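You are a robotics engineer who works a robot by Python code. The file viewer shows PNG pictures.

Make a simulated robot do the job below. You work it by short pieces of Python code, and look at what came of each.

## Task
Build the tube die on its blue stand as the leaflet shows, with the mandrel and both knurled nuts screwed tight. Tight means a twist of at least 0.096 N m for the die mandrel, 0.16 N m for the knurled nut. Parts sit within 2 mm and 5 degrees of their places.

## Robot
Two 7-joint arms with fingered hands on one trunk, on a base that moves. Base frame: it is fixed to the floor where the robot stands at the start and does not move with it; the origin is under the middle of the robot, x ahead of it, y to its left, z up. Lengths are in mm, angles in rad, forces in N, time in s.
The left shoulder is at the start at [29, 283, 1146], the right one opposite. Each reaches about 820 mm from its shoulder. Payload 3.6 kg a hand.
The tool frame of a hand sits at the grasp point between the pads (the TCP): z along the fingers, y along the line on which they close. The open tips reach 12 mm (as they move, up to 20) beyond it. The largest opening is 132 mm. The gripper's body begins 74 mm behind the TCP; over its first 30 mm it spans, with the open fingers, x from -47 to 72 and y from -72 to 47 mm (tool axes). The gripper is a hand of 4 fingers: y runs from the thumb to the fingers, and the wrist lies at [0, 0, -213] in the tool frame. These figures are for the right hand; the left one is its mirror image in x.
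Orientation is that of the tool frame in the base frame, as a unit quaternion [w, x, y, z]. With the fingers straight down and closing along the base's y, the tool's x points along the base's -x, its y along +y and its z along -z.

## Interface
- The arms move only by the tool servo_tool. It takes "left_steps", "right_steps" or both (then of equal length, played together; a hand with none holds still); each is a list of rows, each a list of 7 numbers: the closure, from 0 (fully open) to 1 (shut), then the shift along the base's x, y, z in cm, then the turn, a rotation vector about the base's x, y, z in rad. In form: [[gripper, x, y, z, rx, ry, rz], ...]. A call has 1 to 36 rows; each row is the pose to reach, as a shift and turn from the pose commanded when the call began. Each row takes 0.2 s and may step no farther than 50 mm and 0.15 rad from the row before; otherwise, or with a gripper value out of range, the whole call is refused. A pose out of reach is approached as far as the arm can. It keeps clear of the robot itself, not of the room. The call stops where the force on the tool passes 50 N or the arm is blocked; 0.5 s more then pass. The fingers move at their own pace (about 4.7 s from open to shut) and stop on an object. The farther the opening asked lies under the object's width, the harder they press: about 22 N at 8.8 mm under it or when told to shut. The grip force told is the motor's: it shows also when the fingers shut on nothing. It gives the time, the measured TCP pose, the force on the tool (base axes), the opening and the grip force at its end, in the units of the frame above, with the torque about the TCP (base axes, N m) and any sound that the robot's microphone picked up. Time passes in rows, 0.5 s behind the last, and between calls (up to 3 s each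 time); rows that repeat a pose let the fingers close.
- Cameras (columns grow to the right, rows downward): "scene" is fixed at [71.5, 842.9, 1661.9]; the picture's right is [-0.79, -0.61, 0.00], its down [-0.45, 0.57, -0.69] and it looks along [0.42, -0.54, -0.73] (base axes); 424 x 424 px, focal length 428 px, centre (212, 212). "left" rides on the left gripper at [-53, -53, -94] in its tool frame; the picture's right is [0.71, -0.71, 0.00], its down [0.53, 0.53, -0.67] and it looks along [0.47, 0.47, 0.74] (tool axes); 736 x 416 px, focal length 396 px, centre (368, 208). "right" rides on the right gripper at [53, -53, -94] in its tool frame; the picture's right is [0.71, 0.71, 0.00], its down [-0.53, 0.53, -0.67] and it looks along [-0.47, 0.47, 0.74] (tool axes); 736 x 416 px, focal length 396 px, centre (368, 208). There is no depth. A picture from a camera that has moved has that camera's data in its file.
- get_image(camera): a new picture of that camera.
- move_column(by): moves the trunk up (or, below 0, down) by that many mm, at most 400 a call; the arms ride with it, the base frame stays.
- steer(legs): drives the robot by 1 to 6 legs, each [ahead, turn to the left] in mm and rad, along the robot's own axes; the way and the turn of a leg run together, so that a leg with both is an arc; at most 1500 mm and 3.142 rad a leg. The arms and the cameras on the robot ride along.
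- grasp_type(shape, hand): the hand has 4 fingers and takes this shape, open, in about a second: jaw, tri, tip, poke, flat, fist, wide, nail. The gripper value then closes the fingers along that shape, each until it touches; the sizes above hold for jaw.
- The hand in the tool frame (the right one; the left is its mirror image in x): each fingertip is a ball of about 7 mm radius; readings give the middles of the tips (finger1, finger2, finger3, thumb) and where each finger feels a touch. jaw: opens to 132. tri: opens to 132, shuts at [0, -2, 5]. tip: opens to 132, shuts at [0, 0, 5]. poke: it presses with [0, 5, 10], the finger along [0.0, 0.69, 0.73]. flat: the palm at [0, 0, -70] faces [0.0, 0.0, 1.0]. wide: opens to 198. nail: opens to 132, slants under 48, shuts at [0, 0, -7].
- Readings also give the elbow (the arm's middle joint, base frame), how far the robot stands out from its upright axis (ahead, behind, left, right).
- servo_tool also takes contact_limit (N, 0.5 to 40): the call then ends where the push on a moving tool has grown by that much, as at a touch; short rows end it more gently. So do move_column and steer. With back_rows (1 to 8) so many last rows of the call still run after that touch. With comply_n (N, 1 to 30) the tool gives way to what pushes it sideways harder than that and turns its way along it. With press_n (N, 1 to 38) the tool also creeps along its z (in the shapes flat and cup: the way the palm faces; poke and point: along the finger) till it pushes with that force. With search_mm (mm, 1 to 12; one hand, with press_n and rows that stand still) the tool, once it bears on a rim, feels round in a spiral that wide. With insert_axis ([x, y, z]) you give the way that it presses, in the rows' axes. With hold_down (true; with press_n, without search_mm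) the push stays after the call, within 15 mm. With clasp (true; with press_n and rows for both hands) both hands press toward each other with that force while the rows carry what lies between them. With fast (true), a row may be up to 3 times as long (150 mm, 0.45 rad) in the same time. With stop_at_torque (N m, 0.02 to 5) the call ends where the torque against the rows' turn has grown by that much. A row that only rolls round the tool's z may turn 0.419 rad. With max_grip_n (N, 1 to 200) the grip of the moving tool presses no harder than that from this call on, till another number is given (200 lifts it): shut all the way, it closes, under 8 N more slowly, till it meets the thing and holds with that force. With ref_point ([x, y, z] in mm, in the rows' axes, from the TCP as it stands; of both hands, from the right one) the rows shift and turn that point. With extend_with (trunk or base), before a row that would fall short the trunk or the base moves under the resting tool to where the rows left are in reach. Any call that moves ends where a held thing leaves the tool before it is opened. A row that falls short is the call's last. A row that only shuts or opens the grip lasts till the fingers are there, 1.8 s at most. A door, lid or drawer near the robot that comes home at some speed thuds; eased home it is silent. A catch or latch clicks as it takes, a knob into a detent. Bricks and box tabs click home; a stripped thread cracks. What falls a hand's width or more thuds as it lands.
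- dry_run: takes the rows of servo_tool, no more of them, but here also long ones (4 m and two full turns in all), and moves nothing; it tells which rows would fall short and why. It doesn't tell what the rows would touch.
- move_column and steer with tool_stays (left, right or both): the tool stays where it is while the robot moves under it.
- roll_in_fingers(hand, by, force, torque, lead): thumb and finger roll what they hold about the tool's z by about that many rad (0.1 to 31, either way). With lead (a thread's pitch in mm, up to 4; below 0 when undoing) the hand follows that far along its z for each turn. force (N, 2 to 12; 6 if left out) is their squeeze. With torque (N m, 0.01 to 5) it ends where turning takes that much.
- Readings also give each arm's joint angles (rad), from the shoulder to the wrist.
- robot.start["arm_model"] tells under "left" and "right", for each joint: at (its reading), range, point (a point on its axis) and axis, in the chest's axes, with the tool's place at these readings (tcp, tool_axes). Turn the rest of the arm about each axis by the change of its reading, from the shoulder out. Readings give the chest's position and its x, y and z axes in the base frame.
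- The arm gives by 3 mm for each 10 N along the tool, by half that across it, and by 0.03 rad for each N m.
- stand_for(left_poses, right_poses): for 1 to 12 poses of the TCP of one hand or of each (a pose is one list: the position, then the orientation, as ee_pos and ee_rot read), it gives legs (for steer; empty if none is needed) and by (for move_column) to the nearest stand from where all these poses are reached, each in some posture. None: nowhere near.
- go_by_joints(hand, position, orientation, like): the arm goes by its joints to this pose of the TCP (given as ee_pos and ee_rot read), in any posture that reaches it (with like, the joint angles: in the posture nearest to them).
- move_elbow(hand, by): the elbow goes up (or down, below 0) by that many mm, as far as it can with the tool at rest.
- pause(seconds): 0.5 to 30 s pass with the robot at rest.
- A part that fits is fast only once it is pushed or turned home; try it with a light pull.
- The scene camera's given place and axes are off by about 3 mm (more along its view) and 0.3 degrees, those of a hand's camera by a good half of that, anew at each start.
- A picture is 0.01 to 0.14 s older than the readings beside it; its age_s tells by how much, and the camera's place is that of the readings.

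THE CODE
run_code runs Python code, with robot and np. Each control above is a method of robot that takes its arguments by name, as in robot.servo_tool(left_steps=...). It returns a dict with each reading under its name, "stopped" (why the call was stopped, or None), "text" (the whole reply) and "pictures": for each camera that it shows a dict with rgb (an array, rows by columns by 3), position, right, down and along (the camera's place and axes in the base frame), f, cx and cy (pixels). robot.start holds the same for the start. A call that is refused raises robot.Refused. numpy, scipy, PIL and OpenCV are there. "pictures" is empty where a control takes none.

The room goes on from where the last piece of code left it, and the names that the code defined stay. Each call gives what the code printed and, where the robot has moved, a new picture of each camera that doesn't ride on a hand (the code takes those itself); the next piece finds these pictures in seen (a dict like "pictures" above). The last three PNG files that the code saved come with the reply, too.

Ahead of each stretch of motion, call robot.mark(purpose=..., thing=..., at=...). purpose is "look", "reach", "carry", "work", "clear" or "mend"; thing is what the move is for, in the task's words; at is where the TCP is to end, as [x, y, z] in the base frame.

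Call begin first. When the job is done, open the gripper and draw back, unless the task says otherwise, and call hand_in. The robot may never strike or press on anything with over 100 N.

Request:
begin()

```text
The code runs in /workdir/runs/start0.
clock: 0.0
left_ee_pos: [257.7, 388.2, 1133.4]
left_ee_rot: [0.0, 0.0, 1.0, 0.0]
left_ft_force: [0.1, 0.4, 0.4]
left_wrist_torque: [0.0, 0.01, -0.01]
left_opening: 131.7
left_grasp_force: 0.1
left_shape: jaw
left_fingertips: [[-72.7, 0.5, 5.2], [0.2, 72.9, 4.6], [72.0, -0.6, 5.0], [0.2, -72.9, 5.0]]
left_joint angles: [0.138, 1.876, 0.506, 2.21, -0.941, 1.836, -0.738]
left_elbow: [52.0, 575.6, 1255.2]
right_ee_pos: [286.5, 39.1, 1178.3]
right_ee_rot: [0.0, -0.001, 1.0, 0.0]
right_ft_force: [0.0, -0.1, 0.2]
right_wrist_torque: [-0.01, 0.01, 0.02]
right_opening: 131.7
right_grasp_force: 0.0
right_shape: jaw
right_fingertips: [[72.0, -0.5, 5.4], [0.2, 72.4, 4.9], [-72.1, 0.0, 4.5], [0.3, -72.5, 4.5]]
right_joint angles: [2.004, 0.389, -0.962, 1.641, 2.019, -1.834, 0.239]
right_elbow: [324.8, -237.2, 1306.3]
trunk travel left (down, up): [-423.0, 253.0]
robot x, y, heading: [1.9, 0.4, 0.002]
stands out: [396.0, 254.0, 649.0, 342.0]
chest position: [6.4, 0.3, 1145.4]
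chest axes: [[0.9995, 0.0, -0.03], [0.0, 1.0, -0.0001], [0.03, 0.0001, 0.9995]]
at 0 s; pictures: scene
```

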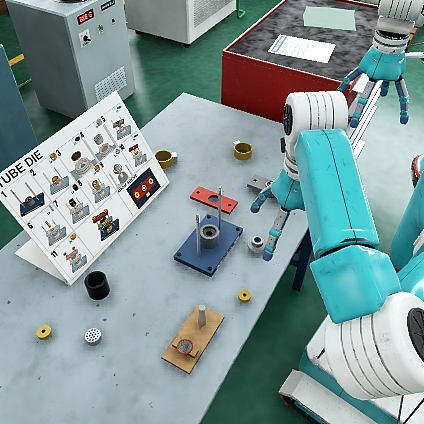

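```python
from PIL import Image
import json
print({k:(v if k not in('pictures',) else None) for k,v in robot.start.items()})
def save(p,name,s=1):
    im=Image.fromarray(np.asarray(p['rgb']).astype(np.uint8))
    if s!=1: im=im.resize((int(im.width*s),int(im.height*s)),Image.LANCZOS)
    im.save(name)
P={}
for c in ['scene','left','right']:
    r=robot.get_image(camera=c)
    p=r['pictures'][c]; P[c]=p
    print(c,{k:v for k,v in p.items() if k!='rgb'})
    save(p,c+'0.png',3 if c=='scene' else 2)
```

```text
{'stopped': None, 'text': 'clock: 0.0\nleft_ee_pos: [257.7, 388.2, 1133.4]\nleft_ee_rot: [0.0, 0.0, 1.0, 0.0]\nleft_ft_force: [0.1, 0.4, 0.4]\nleft_wrist_torque: [0.0, 0.01, -0.01]\nleft_opening: 131.7\nleft_grasp_force: 0.1\nleft_shape: jaw\nleft_fingertips: [[-72.7, 0.5, 5.2], [0.2, 72.9, 4.6], [72.0, -0.6, 5.0], [0.2, -72.9, 5.0]]\nleft_joint angles: [0.138, 1.876, 0.506, 2.21, -0.941, 1.836, -0.738]\nleft_elbow: [52.0, 575.6, 1255.2]\nright_ee_pos: [286.5, 39.1, 1178.3]\nright_ee_rot: [0.0, -0.001, 1.0, 0.0]\nright_ft_force: [0.0, -0.1, 0.2]\nright_wrist_torque: [-0.01, 0.01, 0.02]\nright_opening: 131.7\nright_grasp_force: 0.0\nright_shape: jaw\nright_fingertips: [[72.0, -0.5, 5.4], [0.2, 72.4, 4.9], [-72.1, 0.0, 4.5], [0.3, -72.5, 4.5]]\nright_joint angles: [2.004, 0.389, -0.962, 1.641, 2.019, -1.834, 0.239]\nright_elbow: [324.8, -237.2, 1306.3]\ntrunk travel left (down, up): [-423.0, 253.0]\nrobot x, y, heading: [1.9, 0.4, 0.002]\nstands out: [396.0, 254.0, 649.0, 342.0]\nchest position: [6.4, 0.3, 1145.4]\nchest axes: [[0.9995, 0.0, -0.03], [0.0, 1.0, -0.0001], [0.03, 0.0001, 0.9995]]', 'clock': 0.0, 'left_ee_pos': [257.7, 388.2, 1133.4], 'left_ee_rot': [0.0, 0.0, 1.0, 0.0], 'left_ft_force': [0.1, 0.4, 0.4], 'left_wrist_torque': [0.0, 0.01, -0.01], 'left_opening':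 131.7, 'left_grasp_force': 0.1, 'left_shape': 'jaw', 'left_fingertips': [[-72.7, 0.5, 5.2], [0.2, 72.9, 4.6], [72.0, -0.6, 5.0], [0.2, -72.9, 5.0]], 'left_joint angles': [0.138, 1.876, 0.506, 2.21, -0.941, 1.836, -0.738], 'left_elbow': [52.0, 575.6, 1255.2], 'right_ee_pos': [286.5, 39.1, 1178.3], 'right_ee_rot': [0.0, -0.001, 1.0, 0.0], 'right_ft_force': [0.0, -0.1, 0.2], 'right_wrist_torque': [-0.01, 0.01, 0.02], 'right_opening': 131.7, 'right_grasp_force': 0.0, 'right_shape': 'jaw', 'right_fingertips': [[72.0, -0.5, 5.4], [0.2, 72.4, 4.9], [-72.1, 0.0, 4.5], [0.3, -72.5, 4.5]], 'right_joint angles': [2.004, 0.389, -0.962, 1.641, 2.019, -1.834, 0.239], 'right_elbow': [324.8, -237.2, 1306.3], 'trunk travel left (down, up)': [-423.0, 253.0], 'robot x, y, heading': [1.9, 0.4, 0.002], 'stands out': [396.0, 254.0, 649.0, 342.0], 'chest position': [6.4, 0.3, 1145.4], 'chest axes': [[0.9995, 0.0, -0.03], [0.0, 1.0, -0.0001], [0.03, 0.0001, 0.9995]], 'pictures': None, 'arm_model': {'left': {'at': [0.13753, 1.87605, 0.50649, 2.21028, -0.94091, 1.83539, -0.73897], 'range': [[-1.15192, 2.96706], [-0.40143, 2.56563], [-2.56563, 2.56563], [0.03491, 2.51327], [-2.86234, 2.86234], [-2.00713, 2.00713], [-3.00197, 3.00197]], 'point': [[19.2, 214.5, 1.5], [22.0, 282.5, 1.7], [21.9, 371.8, 29.8], [45.0, 574.8, 112.2], [118.0, 528.2, 155.1], [243.8, 388.5, 210.0], [245.4, 388.5, 155.1]], 'axis': [[0.0002, -0.9553, -0.2956], [0.9905, -0.0405, 0.1316], [0.0009, -0.9538, -0.3005], [0.6009, 0.2407, -0.7622], [-0.6419, 0.7135, -0.2808], [0.7388, 0.6735, 0.0223], [-0.0301, -0.0001, 0.9995]], 'slides': [False, False, False, False, False, False, False], 'tcp': [250.2, 388.5, -2.8], 'tool_axes': [[-0.9995, 0.0, -0.0301], [0.0, 1.0, 0.0001], [0.0301, 0.0001, -0.9995]]}, 'right': {'at': [2.00399, 0.38886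, -0.96168, 1.64026, 2.01917, -1.83399, 0.23876], 'range': [[-1.15192, 2.96706], [-0.40143, 2.56563], [-2.56563, 2.56563], [0.03491, 2.51327], [-2.86234, 2.86234], [-2.00713, 2.00713], [-3.00197, 3.00197]], 'point': [[19.2, -214.7, 1.5], [37.5, -274.2, 28.7], [122.0, -270.6, 68.6], [314.4, -234.7, 170.0], [318.5, -145.2, 206.3], [272.1, 38.5, 256.0], [273.8, 38.5, 201.0]], 'axis': [[-0.0002, -0.9554, 0.2955], [0.4203, -0.2682, -0.8669], [0.9038, 0.0388, 0.4262], [-0.3908, -0.3308, 0.859], [-0.2366, 0.9379, 0.2536], [0.971, 0.2373, 0.0285], [0.0293, 0.0003, -0.9996]], 'slides': [False, False, False, False, False, False, False], 'tcp': [278.4, 38.6, 43.2], 'tool_axes': [[-0.9996, -0.0009, -0.0293], [-0.0009, 1.0, 0.0003], [0.0293, 0.0003, -0.9996]]}}}
scene {'position': array([  71.5,  842.9, 1661.9]), 'right': array([-0.7889, -0.6145,  0.    ]), 'down': array([-0.4476,  0.5746, -0.6852]), 'along': array([ 0.421 , -0.5405, -0.7284]), 'f': 427.8, 'cx': 212.0, 'cy': 212.0, 'age_s': 0.067}
left {'position': array([ 310.6,  336.9, 1229.5]), 'right': array([-0.707 , -0.7073, -0.0014]), 'down': array([-0.5265,  0.525 ,  0.6687]), 'along': array([-0.4723,  0.4735, -0.7435]), 'f': 396.4, 'cx': 368.0, 'cy': 208.0, 'age_s': 0.029}
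right {'position': array([ 235.1,  -15.3, 1272.8]), 'right': array([-0.7082,  0.706 ,  0.0012]), 'down': array([0.5269, 0.5273, 0.6666]), 'along': array([ 0.4699,  0.4728, -0.7455]), 'f': 396.4, 'cx': 368.0, 'cy': 208.0, 'age_s': 0.038}
at 0 s; pictures: scene0.png, left0.png, right0.png
```

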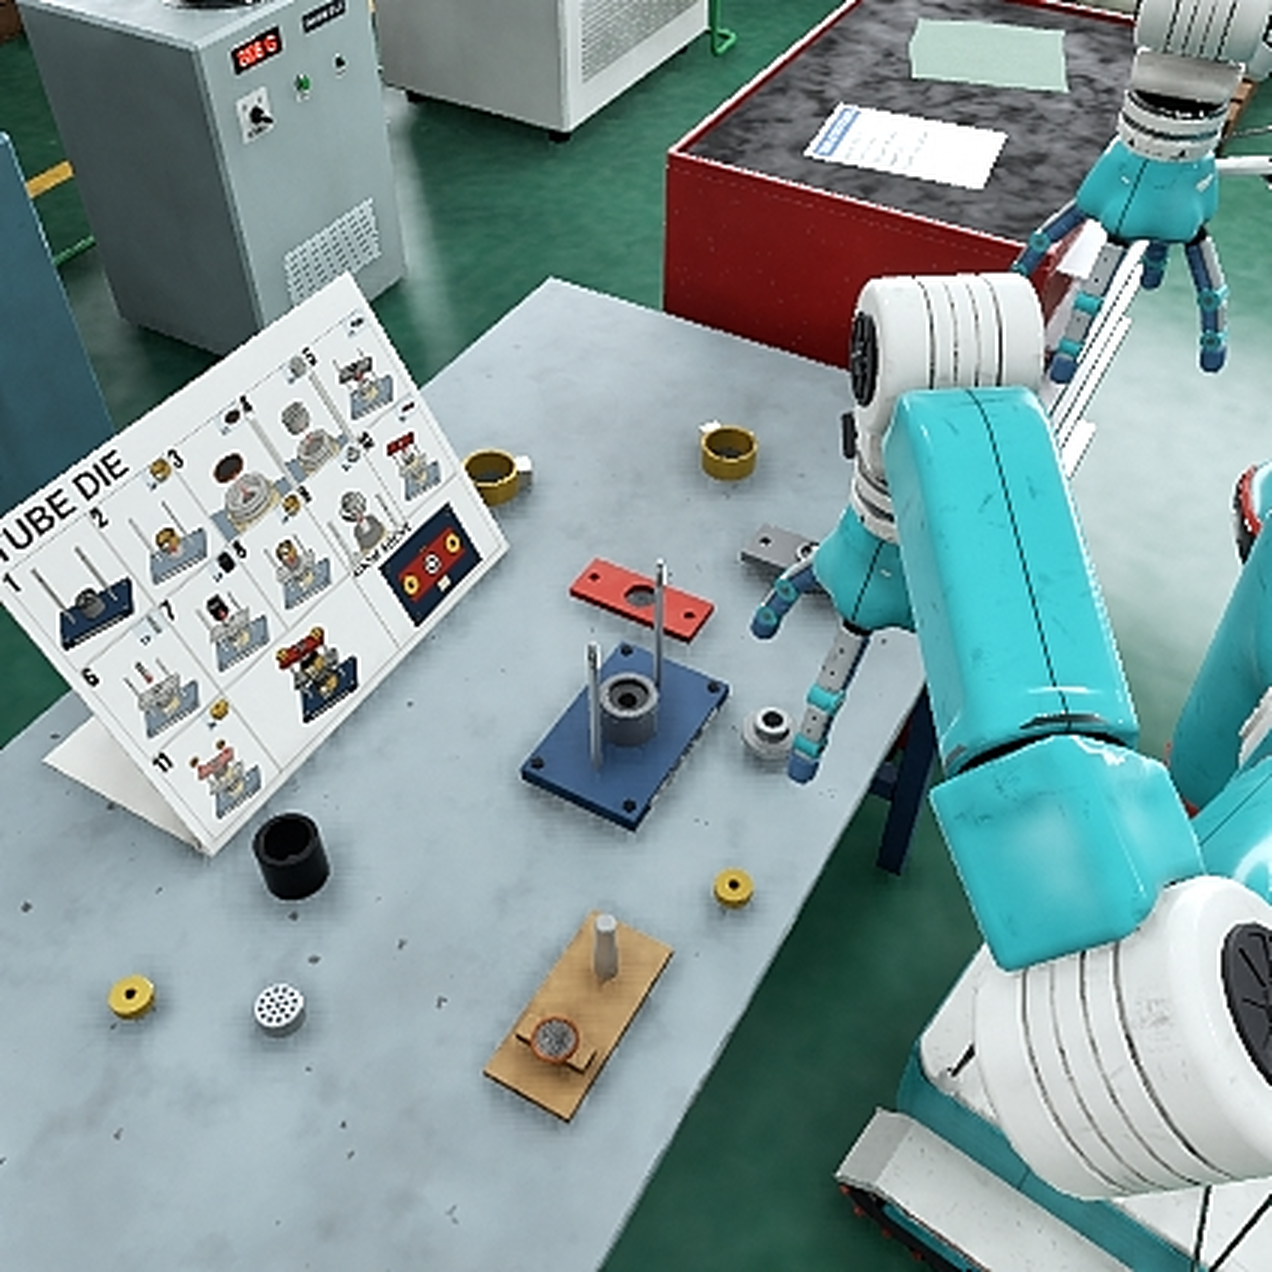

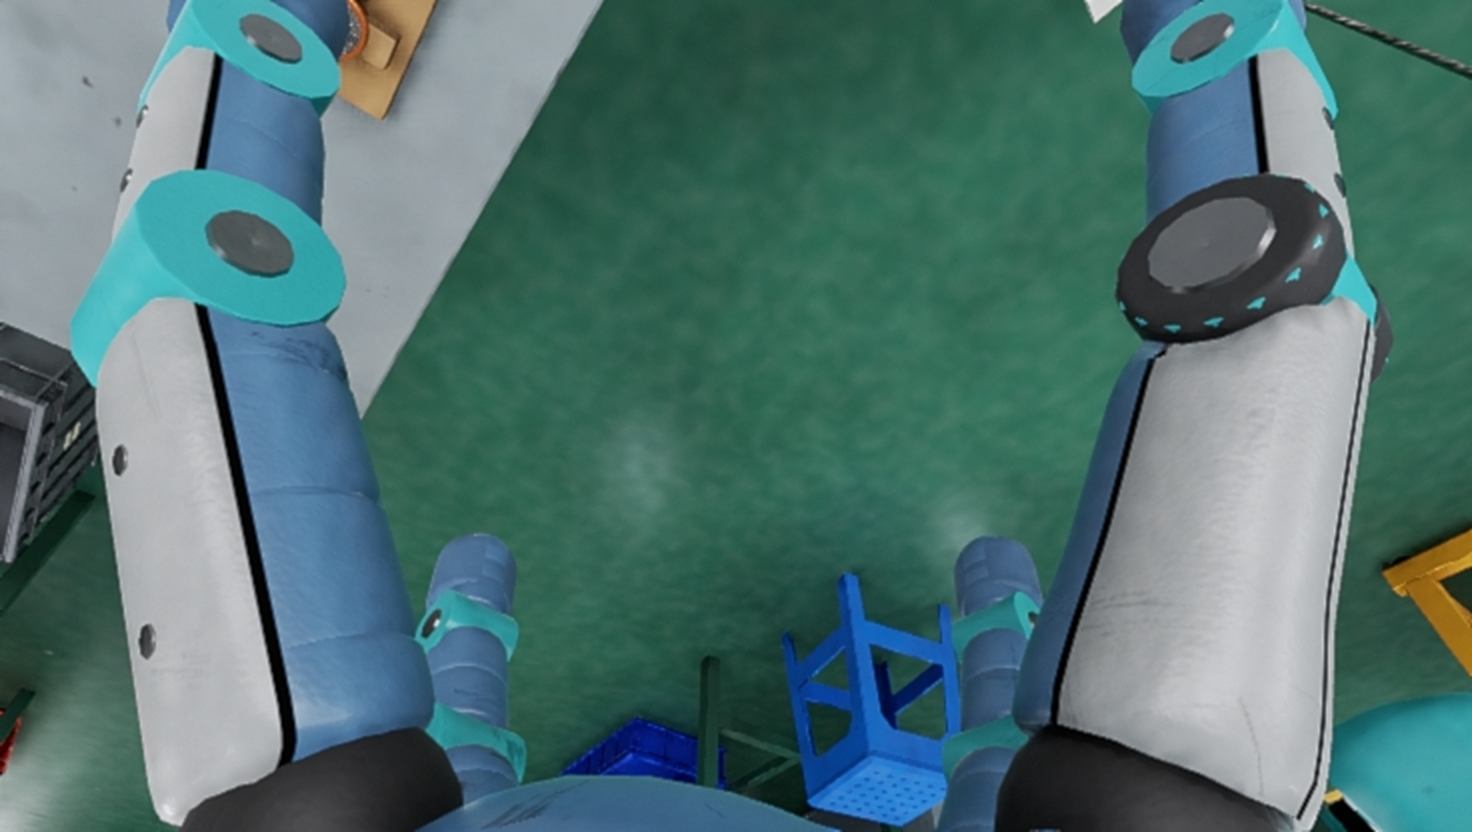

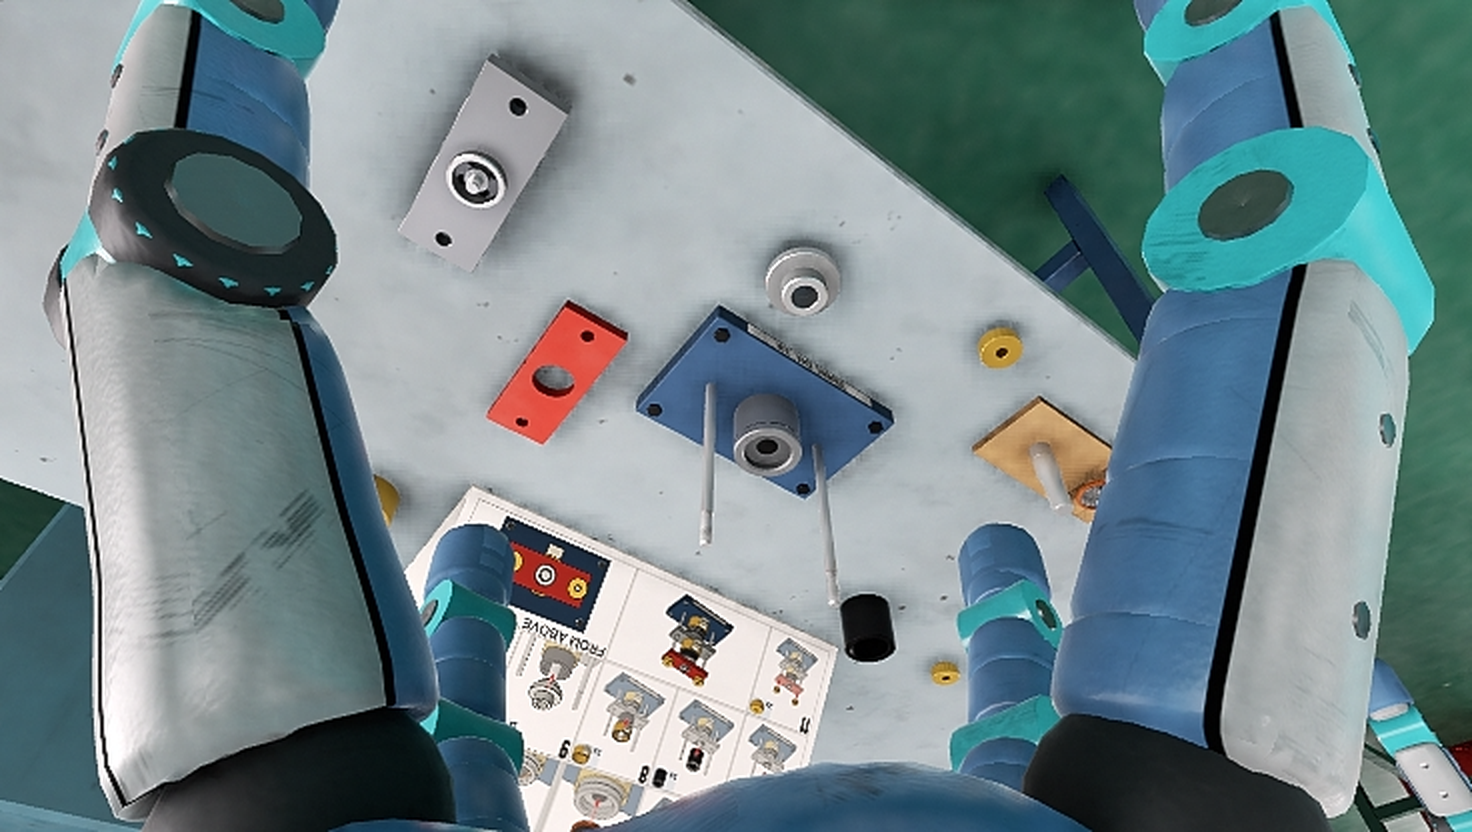

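```python
import cv2
def grab(c,n=1):
    acc=None
    for i in range(n):
        p=robot.get_image(camera=c)['pictures'][c]
        a=np.asarray(p['rgb']).astype(float)
        acc=a if acc is None else acc+a
    p=dict(p); p['rgb']=(acc/n+0.5).clip(0,255).astype(np.uint8)
    return p
S0=grab('scene',8); R0=grab('right',8)
src=np.float32([[-60,545],[348,271],[509,546],[212,856]])/3
dst=np.float32([[0,0],[1400,0],[1400,1000],[0,1000]])
H=cv2.getPerspectiveTransform(src-0.5,dst)
Image.fromarray(cv2.warpPerspective(S0['rgb'],H,(1400,1000),flags=cv2.INTER_LANCZOS4)).save('leaf_s.png')
im=Image.fromarray(R0['rgb']).crop((200,230,440,400)).rotate(180).resize((1440,1020),Image.LANCZOS); im.save('leaf_r.png')
print(robot.get_image(camera='scene')['text'])
```

```text
taken
at 0 s; pictures: leaf_s.png, leaf_r.png
```

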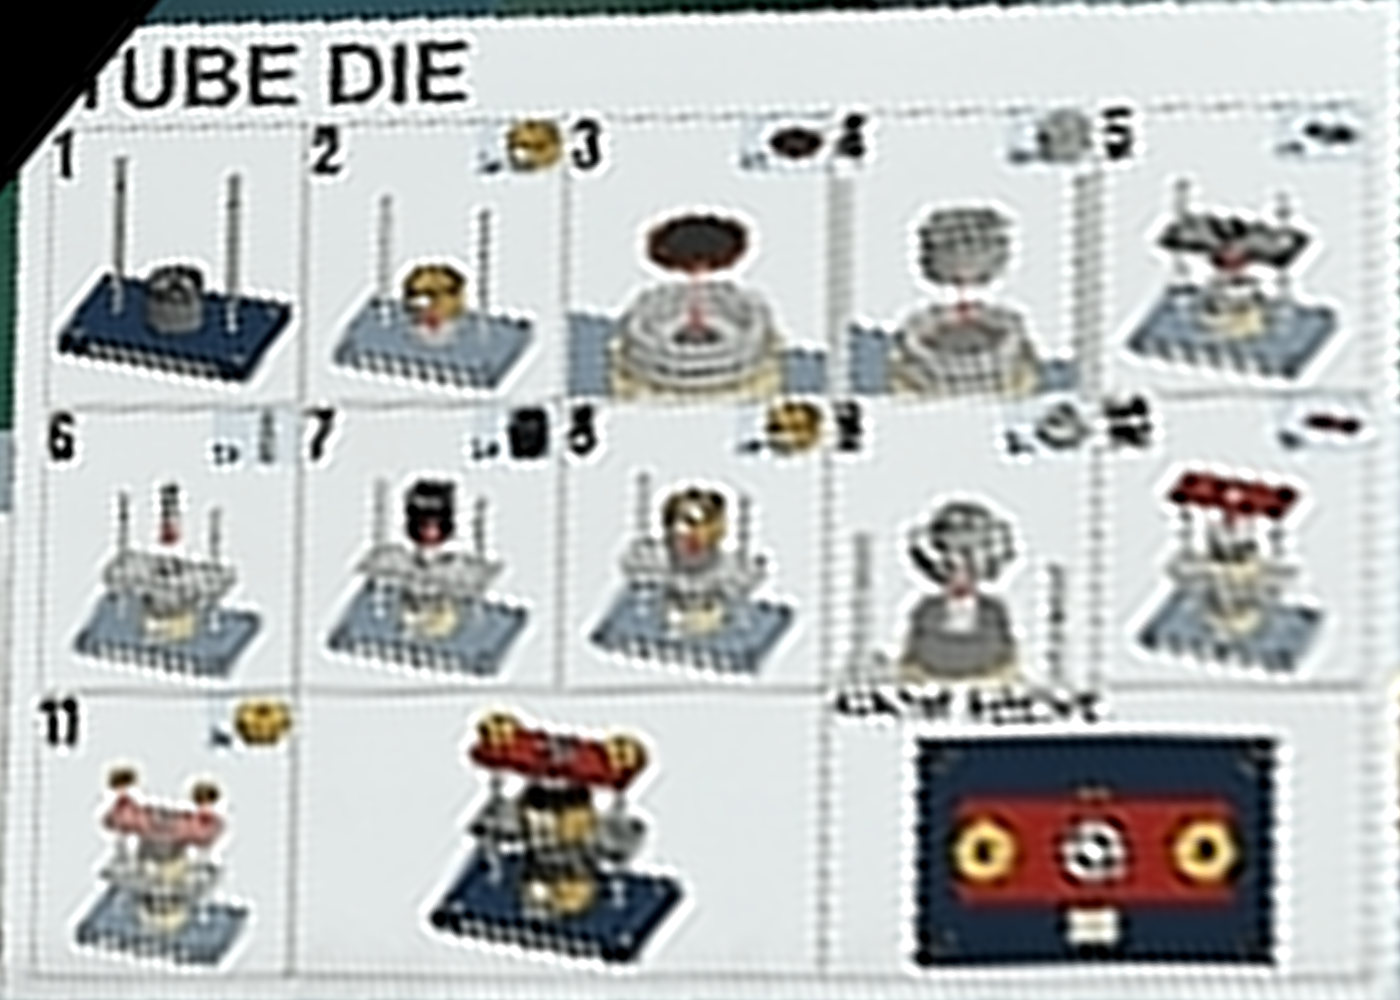

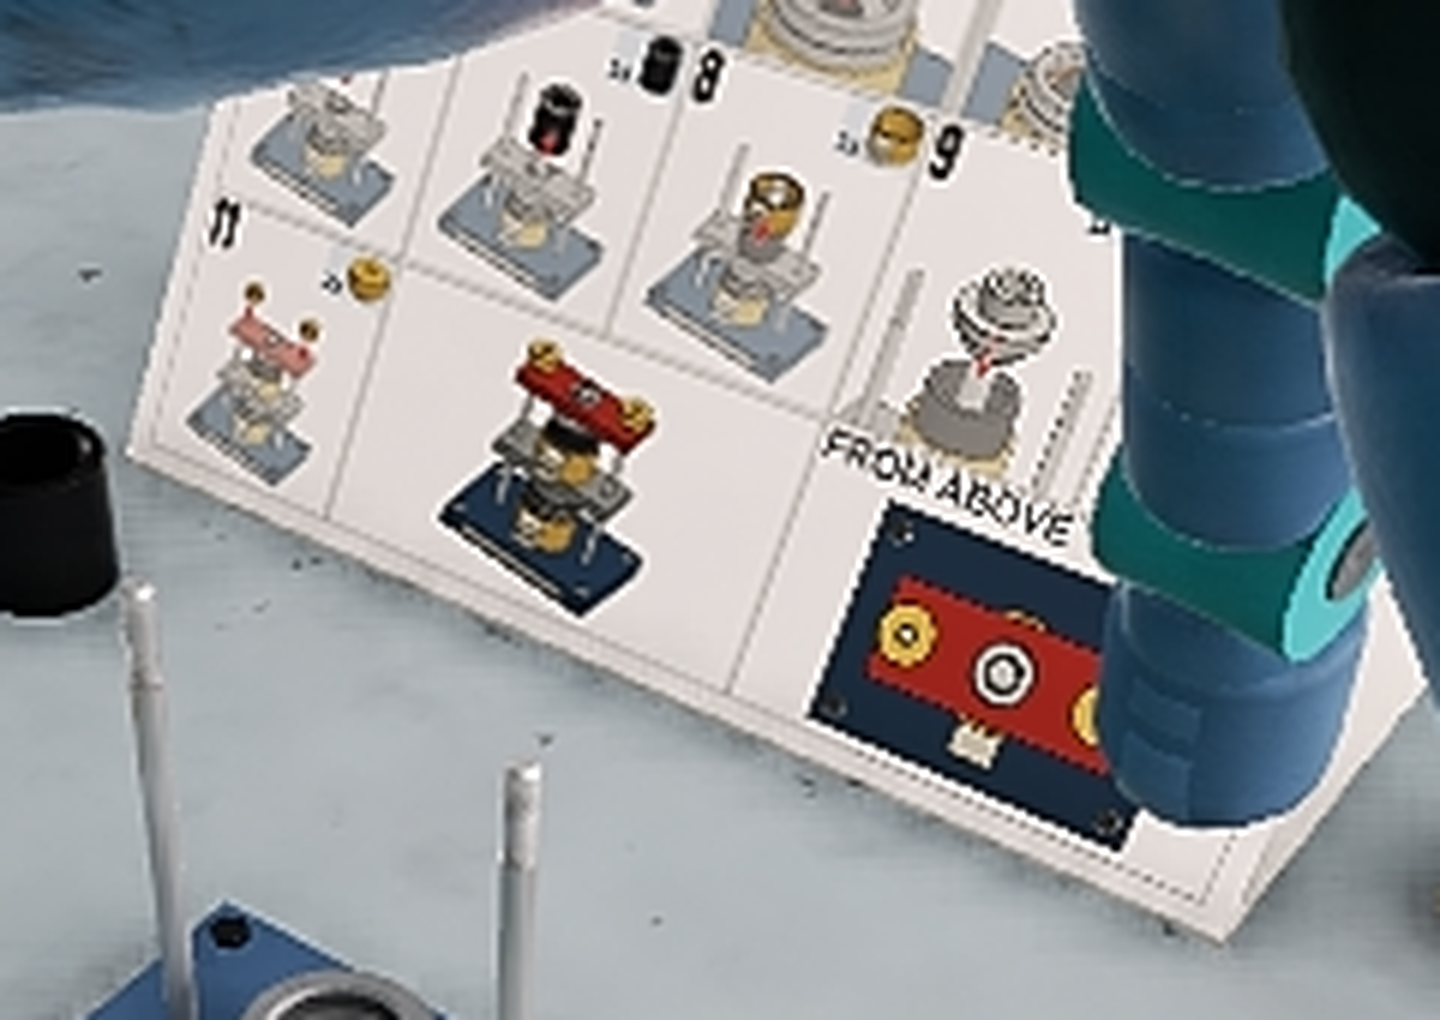

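```python
from PIL import ImageDraw
def crop(p,box,s,name,marks=None,grid=10):
    x0,y0,x1,y1=box
    im=Image.fromarray(p['rgb']).crop(box).resize((int((x1-x0)*s),int((y1-y0)*s)),Image.BICUBIC)
    d=ImageDraw.Draw(im)
    if grid:
        for x in range((x0//grid+1)*grid,x1,grid):
            d.line([((x-x0)*s,0),((x-x0)*s,8)],fill=(255,255,0)); d.text(((x-x0)*s+2,8),str(x),fill=(255,0,255))
        for y in range((y0//grid+1)*grid,y1,grid):
            d.line([(0,(y-y0)*s),(8,(y-y0)*s)],fill=(255,255,0)); d.text((10,(y-y0)*s-4),str(y),fill=(255,0,255))
    if marks is not None:
        for m in marks:
            m=np.atleast_2d(m)
            uv=proj(p,m)
            for u,v in uv:
                X,Y=(u-x0)*s,(v-y0)*s
                d.ellipse([X-1,Y-1,X+1,Y+1],fill=(0,255,0))
    if name: im.save(name)
    return im
def ray(p,u,v):
    d=p['along']+p['right']*(u-p['cx'])/p['f']+p['down']*(v-p['cy'])/p['f']
    return np.array(p['position'],float),d/np.linalg.norm(d)
def proj(p,X):
    X=np.atleast_2d(X)-p['position']
    z=X@p['along']
    return np.stack([p['cx']+p['f']*(X@p['right'])/z,p['cy']+p['f']*(X@p['down'])/z],1)
def onz(p,u,v,z):
    o,d=ray(p,u,v); return o+d*(z-o[2])/d[2]
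def tri(*obs):
    A=np.zeros((3,3));b=np.zeros(3);rs=[]
    for p,u,v in obs:
        o,d=ray(p,u,v);M=np.eye(3)-np.outer(d,d);A+=M;b+=M@o;rs.append((o,M))
    X=np.linalg.solve(A,b)
    return X.round(1),[round(float(np.linalg.norm(M@(X-o))),1) for o,M in rs]
np.set_printoptions(suppress=True,precision=3,linewidth=160)
crop(S0,(160,165,290,290),9,'a.png')
crop(R0,(300,110,470,320),6,'b.png')
crop(R0,(180,15,330,230),6,'c.png')
```

```text
at 0 s; pictures: a.png, b.png, c.png
```

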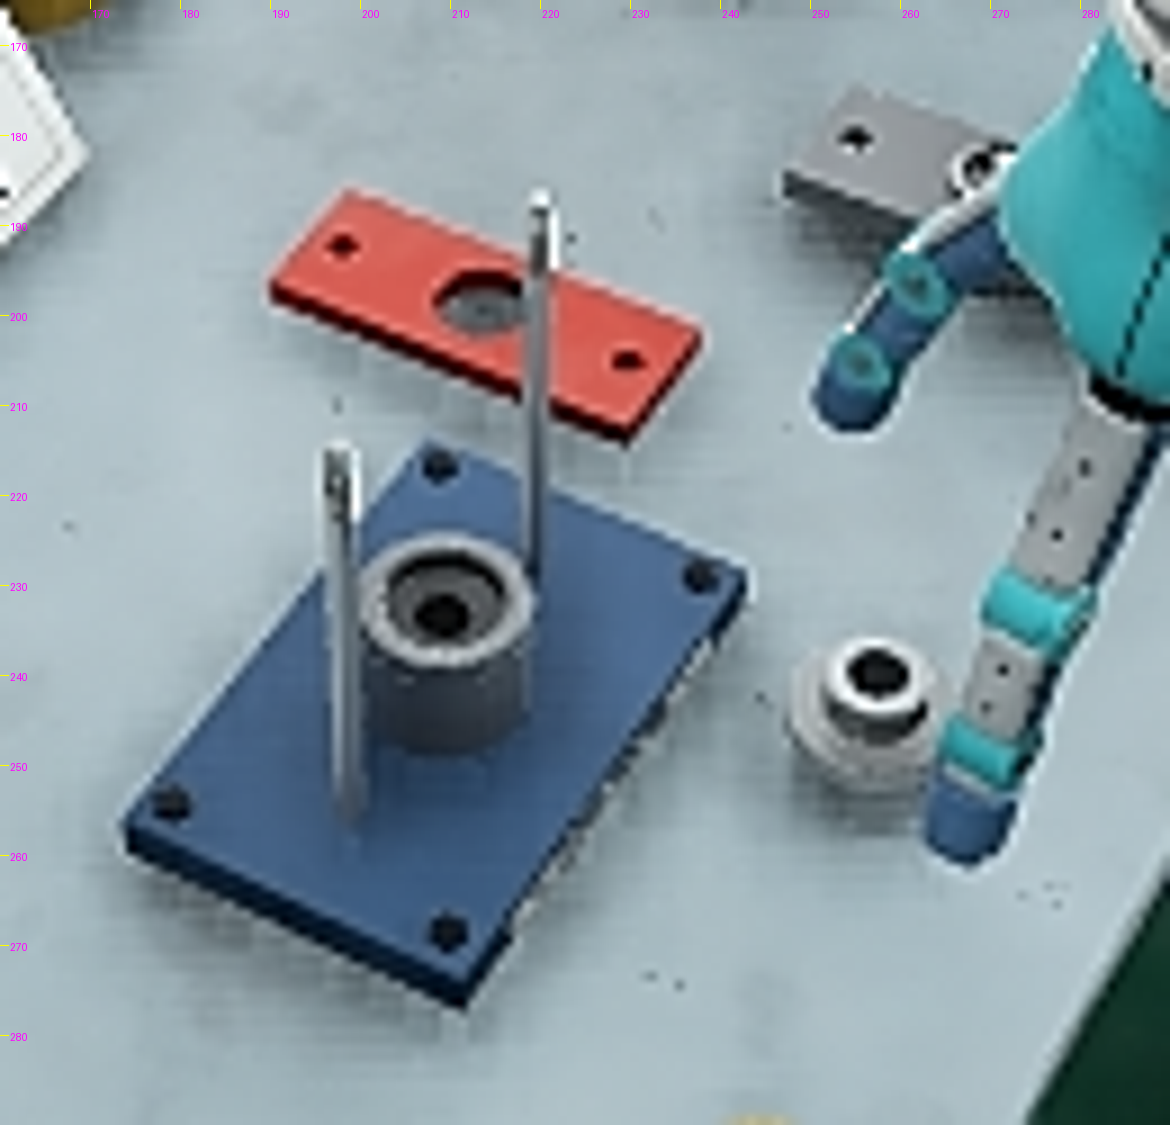

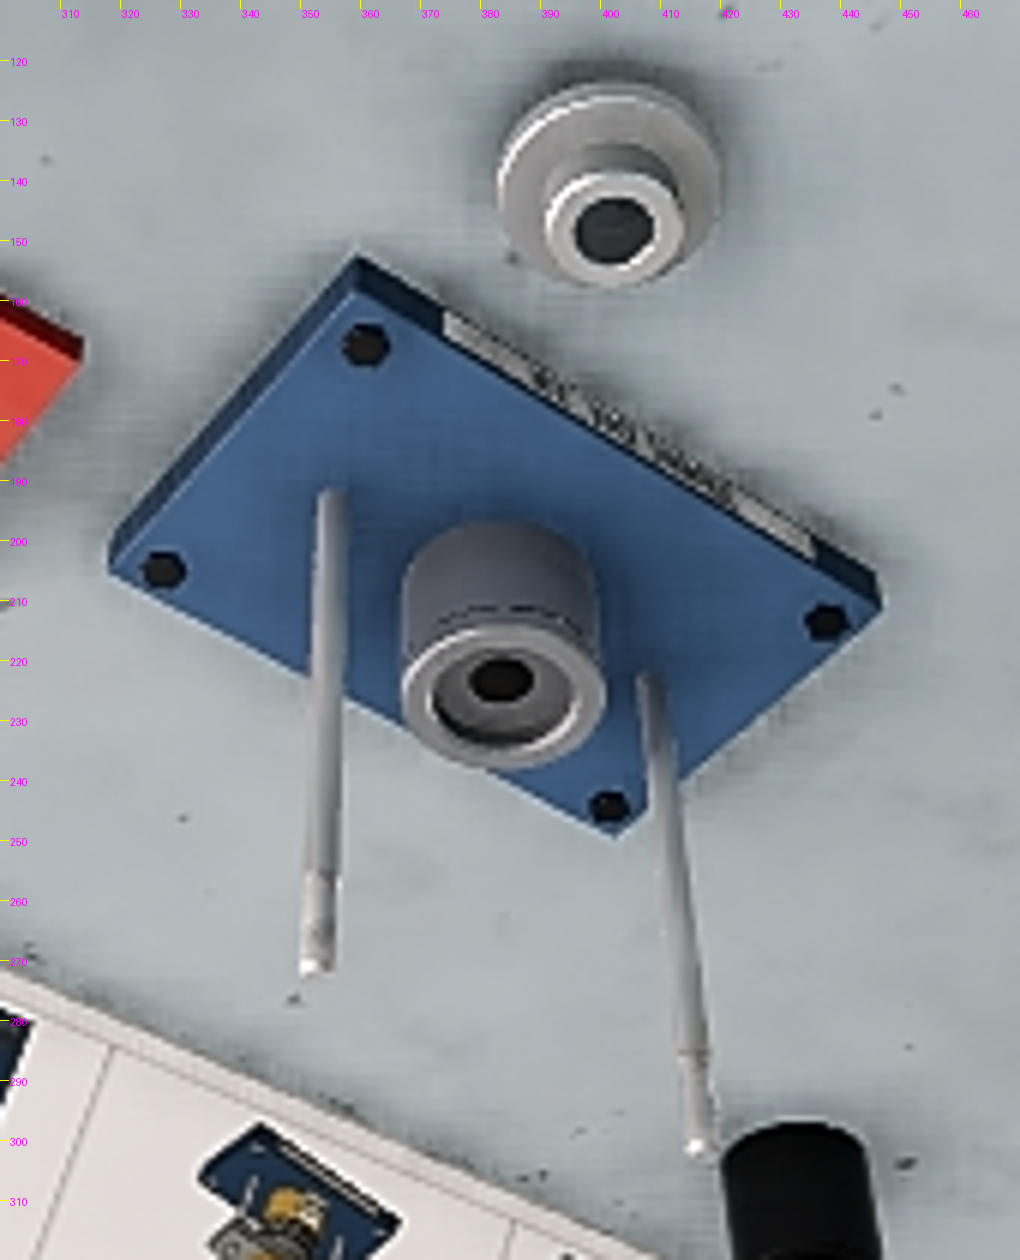

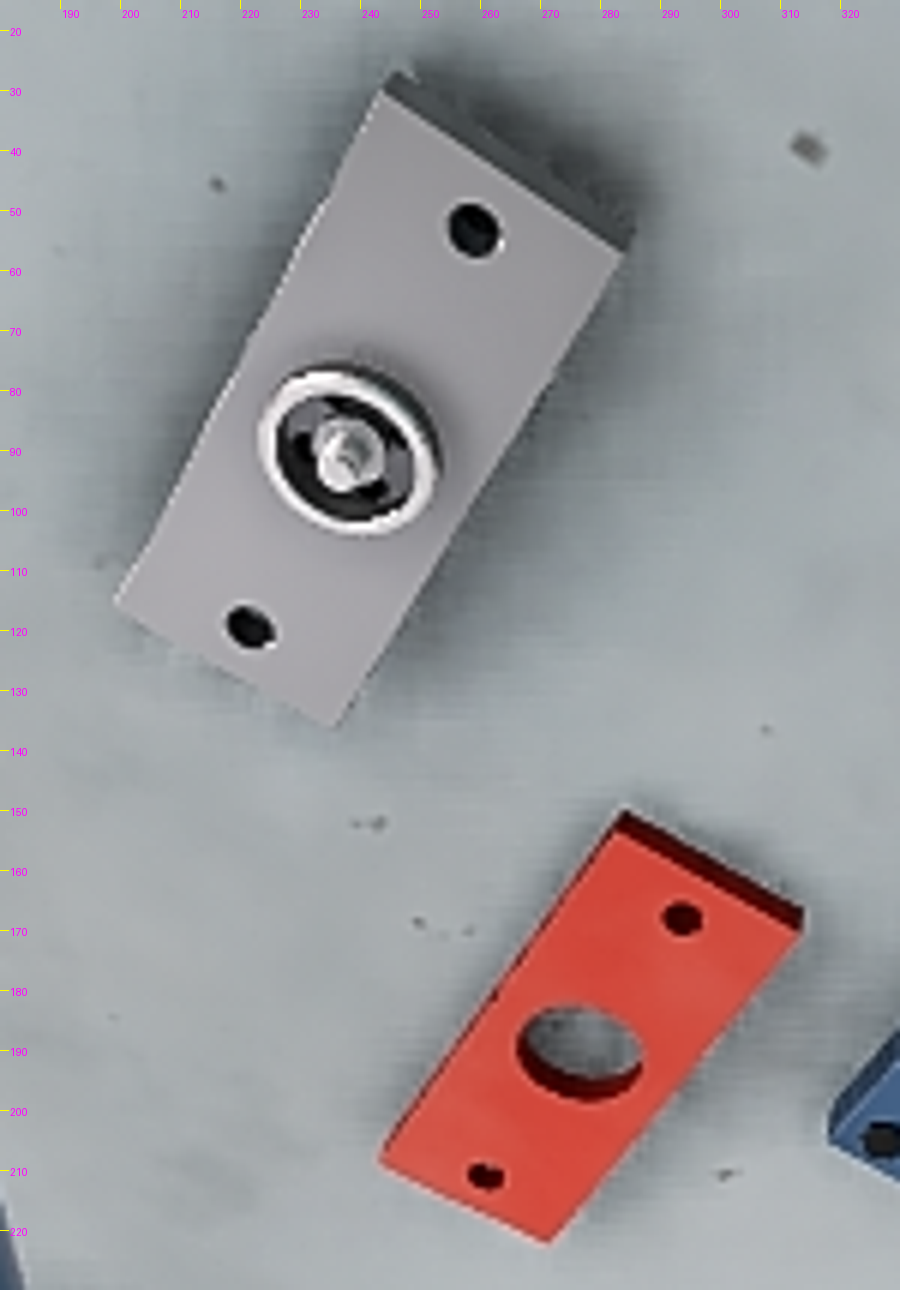

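```python
A=lambda x,y:(S0,160+x/9,165+y/9)
B=lambda x,y:(R0,300+x/6,110+y/6)
C=lambda x,y:(R0,180+x/6,15+y/6)
F={'bolt_nr':(A(700,577),B(366,346)),'bolt_fr':(A(439,465),B(164,571)),'bolt_nl':(A(449,931),B(826,623)),'bolt_fl':(A(171,804),B(609,807)),
'rodR':(A(541,200),B(316,966)),'rodL':(A(340,450),B(699,1147)),'adap':(A(446,598),B(503,697)),'adap_floor':(A(443,616),B(501,680)),
'c_nr':(A(747,571),B(355,287)),'c_nl':(A(463,984),B(882,606)),'c_fl':(A(123,823),B(614,838)),'c_fr':(A(428,440),B(107,568)),'c_nl_bot':(A(463,1010),B(876,573)),
'bush':(A(877,671),B(615,230)),
'red_h1':(A(627,360),C(682,918)),'red_h2':(A(342,244),C(485,1176)),'red_c1':(A(702,328),C(614,832)),'red_c2':(A(627,428),C(803,932)),'red_c3':(A(269,283),C(549,1245)),'red_c4':(A(350,188),C(379,1162)),
'sp_h2':(A(855,137),C(250,627)),'sp_c3':(A(783,171),C(334,728)),'sp_c4':(A(856,86),C(114,603))}
for k,v in F.items(): print(k,*tri(*v))
crop(S0,(20,255,270,385),6,'a.png')
crop(R0,(400,150,570,360),6,'b.png')
crop(S0,(140,125,270,185),11,'c.png')
```

```text
bolt_nr [476.1 216.  809.1] [3.1, 3.1]
bolt_fr [563.4 228.5 810.3] [3.1, 3.1]
bolt_nl [453.9 363.  811.8] [2.3, 2.3]
bolt_fl [541.7 376.  811.2] [2.4, 2.4]
rodR [516.1 243.3 958.9] [3.1, 3.1]
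rodL [500.9 346.7 959.3] [3.3, 3.3]
adap [508.  295.1 849.1] [2.6, 2.6]
adap_floor [508.8 295.8 841.7] [2.9, 2.9]
c_nr [467.5 203.7 806.2] [2.8, 2.8]
c_nl [441.9 372.1 807.6] [2.1, 2.1]
c_fl [549.7 387.9 809.5] [3.1, 3.1]
c_fr [575.3 219.4 806.4] [3.6, 3.6]
c_nl_bot [441.7 372.  795.1] [1.8, 1.8]
bush [407.8 225.7 824.1] [1.7, 1.7]
red_h1 [550.  150.9 801.3] [3.2, 3.2]
red_h2 [652.5 165.8 802.8] [3.6, 3.6]
red_c1 [540.9 124.2 800.8] [4.0, 4.0]
red_c2 [532.7 174.5 801.2] [3.0, 3.0]
red_c3 [660.8 193.  802.3] [4.3, 4.3]
red_c4 [667.8 143.2 802.4] [4.1, 4.1]
sp_h2 [545.1  33.3 814. ] [3.9, 3.9]
sp_c3 [554.9  60.  812.8] [3.8, 3.8]
sp_c4 [560.8  10.  812.3] [4.7, 4.7]
at 0 s; pictures: a.png, b.png, c.png
```

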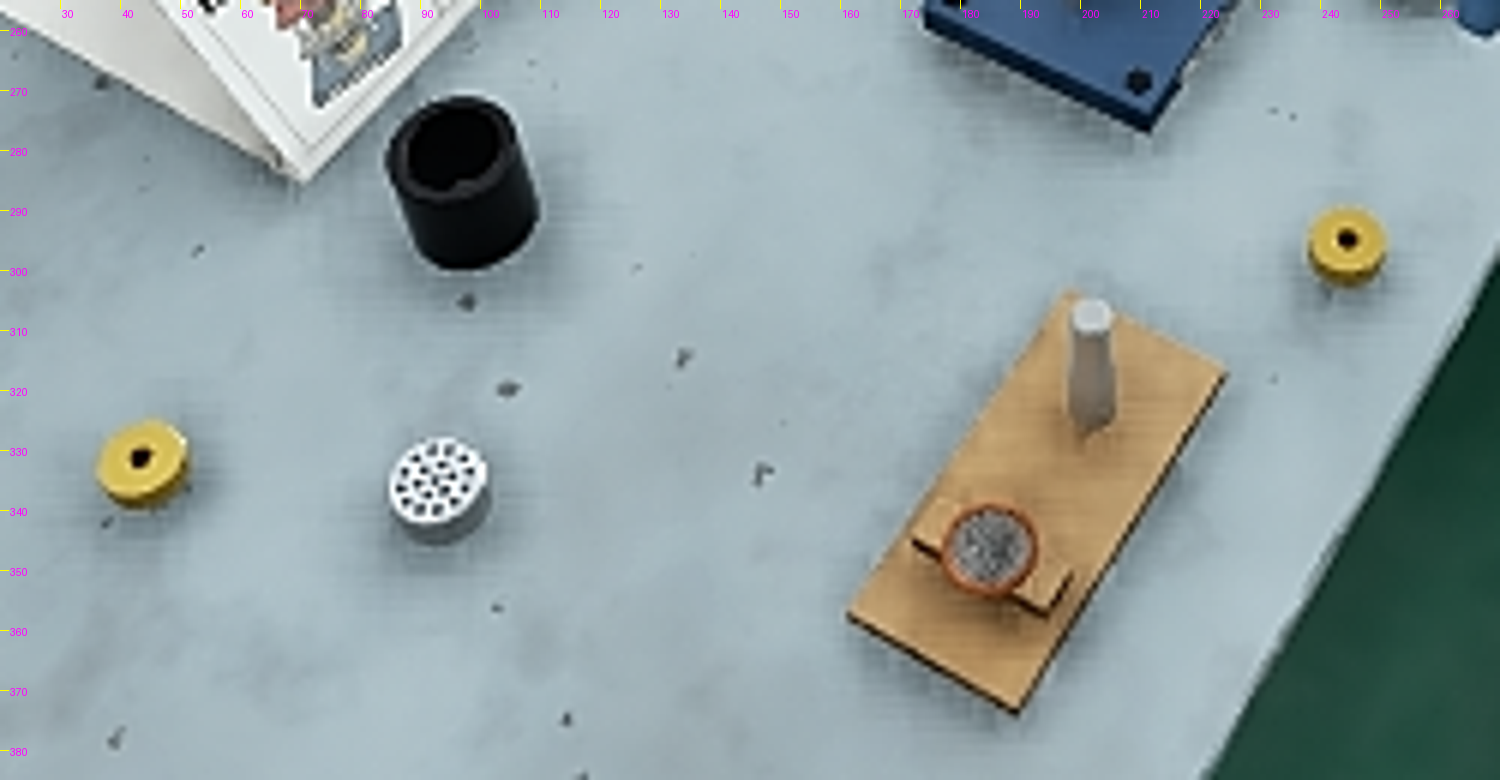

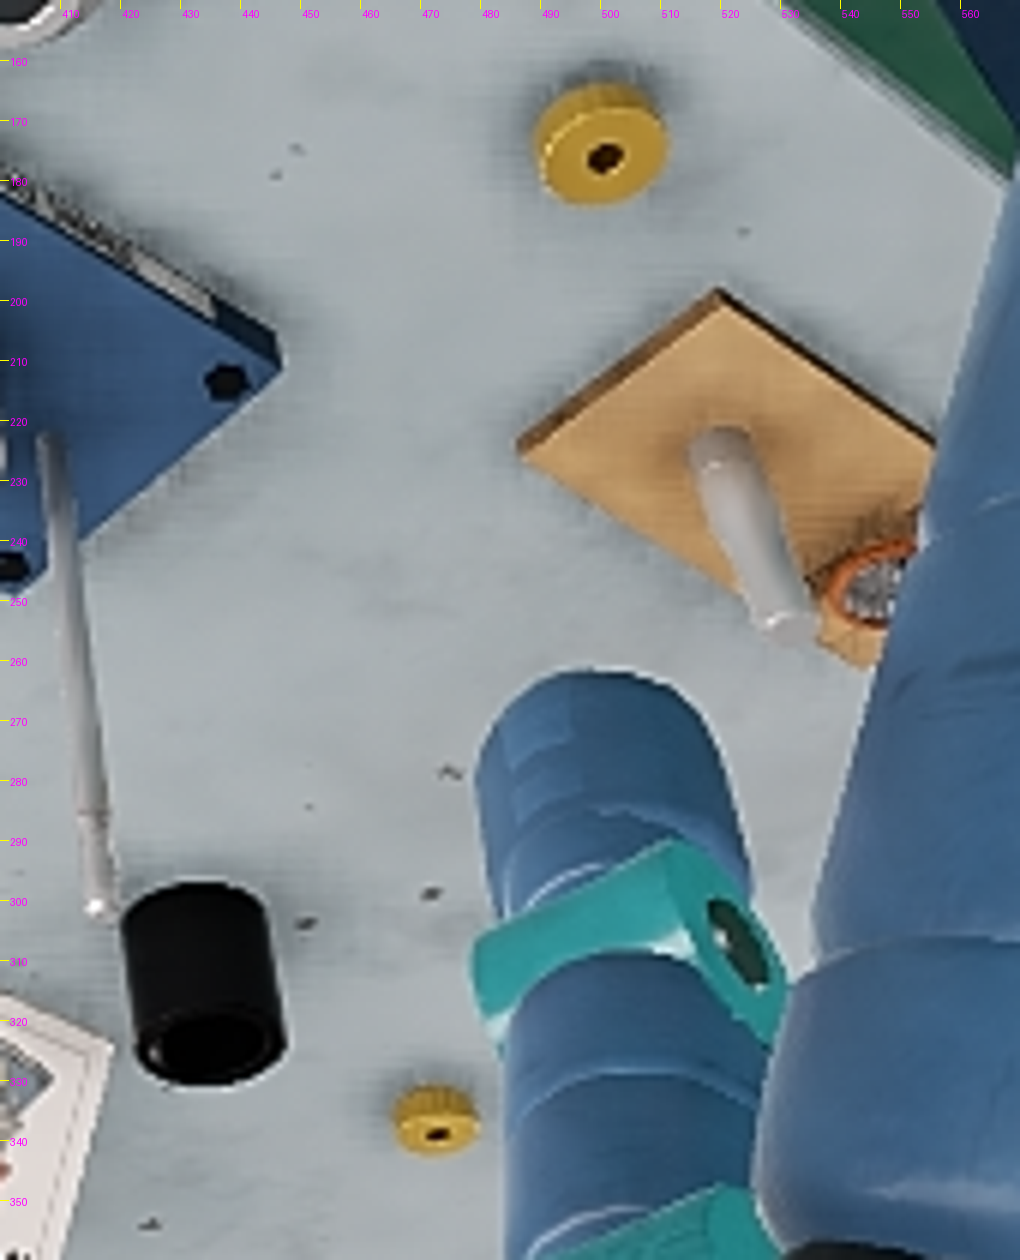

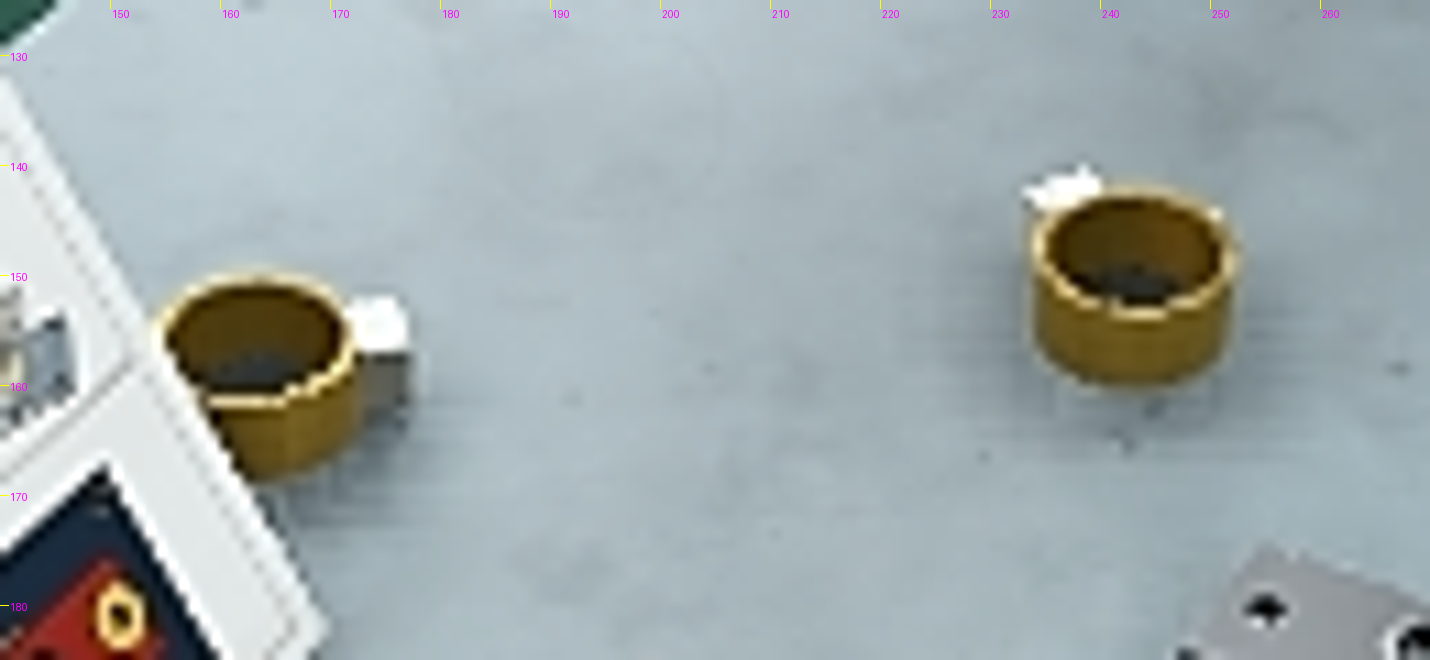

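```python
A2=lambda x,y:(S0,20+x/6,255+y/6)
B2=lambda x,y:(R0,400+x/6,150+y/6)
C2=lambda x,y:(S0,140+x/11,125+y/11)
G={'nut1':(A2(1347,239),B2(605,158)),'nut2':(A2(141,458),B2(437,1133)),'body':(A2(452,147),B2(210,1045)),'mandrel':(A2(1092,316),B2(785,625)),
'w1':(A2(1227,368),B2(718,303)),'w2':(A2(1070,288),B2(518,456)),'screen':(A2(990,549),B2(885,585)),'spot1':(A2(467,301),B2(306,923)),'spot2':(A2(508,388),B2(431,893)),'spot3':(A2(1273,111),B2(276,175))}
for k,v in G.items(): print(k,*tri(*v))
print('breaker',onz(*A2(438,480),810),np.linalg.norm(onz(*A2(388,485),810)-onz(*A2(488,475),810)))
for z in (820,825,830):
    print('h1',onz(*C2(1135,250),z),onz(*C2(1030,250),z),onz(*C2(1240,250),z),onz(*C2(1062,187),z))
    print('h2',onz(*C2(256,338),z),onz(*C2(153,338),z),onz(*C2(359,338),z),onz(*C2(382,322),z))
print('h1 bottom near',onz(*C2(1133,385),795),'h2',onz(*C2(265,482),795))
print('leaflet corners',onz(S0,509/3,546/3,795),onz(S0,212/3,856/3,795),onz(S0,45/3,762/3,795))
print('table edge',onz(S0,600/3,1272/3,795),onz(S0,920/3,680/3,795),onz(S0,552/3,279/3,795),onz(S0,850/3,370/3,795))
print('spider',[onz(*C(*q),813) for q in [(474,230),(250,627),(380,93),(625,256),(334,728),(114,603)]])
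```

```text
nut1 [344.4 371.6 809.4] [1.2, 1.2]
nut2 [633.9 715.  812.1] [1.3, 1.3]
body [626.7 566.3 843.6] [1.7, 1.7]
mandrel [379.2 484.4 867.6] [1.8, 1.8]
w1 [351.  440.6 801. ] [1.8, 1.8]
w2 [419.1 450.3 801.6] [2.0, 2.0]
screen [369.6 554.6 814.6] [1.7, 1.7]
spot1 [600.  594.6 796. ] [1.3, 1.3]
spot2 [559.5 610.3 796.1] [1.3, 1.3]
spot3 [409.5 330.8 792.9] [2.1, 2.1]
breaker [542.604 654.774 810.   ] 35.33846746930491
h1 [651.309 -61.138 820.   ] [675.003 -42.681 820.   ] [627.615 -79.594 820.   ] [684.844 -72.081 820.   ]
h2 [823.001 122.587 820.   ] [845.777 140.329 820.   ] [800.224 104.846 820.   ] [799.804  95.58  820.   ]
h1 [647.865 -55.769 825.   ] [671.419 -37.422 825.   ] [624.312 -74.115 825.   ] [681.201 -66.647 825.   ]
h2 [818.537 126.865 825.   ] [841.178 144.501 825.   ] [795.896 109.229 825.   ] [795.479 100.018 825.   ]
h1 [644.422 -50.4   830.   ] [667.835 -32.163 830.   ] [621.009 -68.637 830.   ] [677.558 -61.212 830.   ]
h2 [814.074 131.143 830.   ] [836.58  148.674 830.   ] [791.569 113.613 830.   ] [791.153 104.456 830.   ]
h1 bottom near [633.53  -37.116 795.   ] h2 [800.709 146.365 795.   ]
leaflet corners [747.404 180.335 795.   ] [691.452 597.966 795.   ] [878.117 623.783 795.   ]
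table edge [251.151 649.289 795.   ] [337.927  85.658 795.   ] [1034.056 -221.165  795.   ] [ 636.576 -283.712  795.   ]
spider [array([444.929,  18.034, 813.   ]), array([550.466,  33.236, 813.   ]), array([436.166,  -8.85 , 813.   ]), array([428.425,  41.574, 813.   ]), array([559.386,  59.94 , 813.   ]), array([566.031,   9.568, 813.   ])]
at 0 s; pictures: none, as the robot has not moved
```

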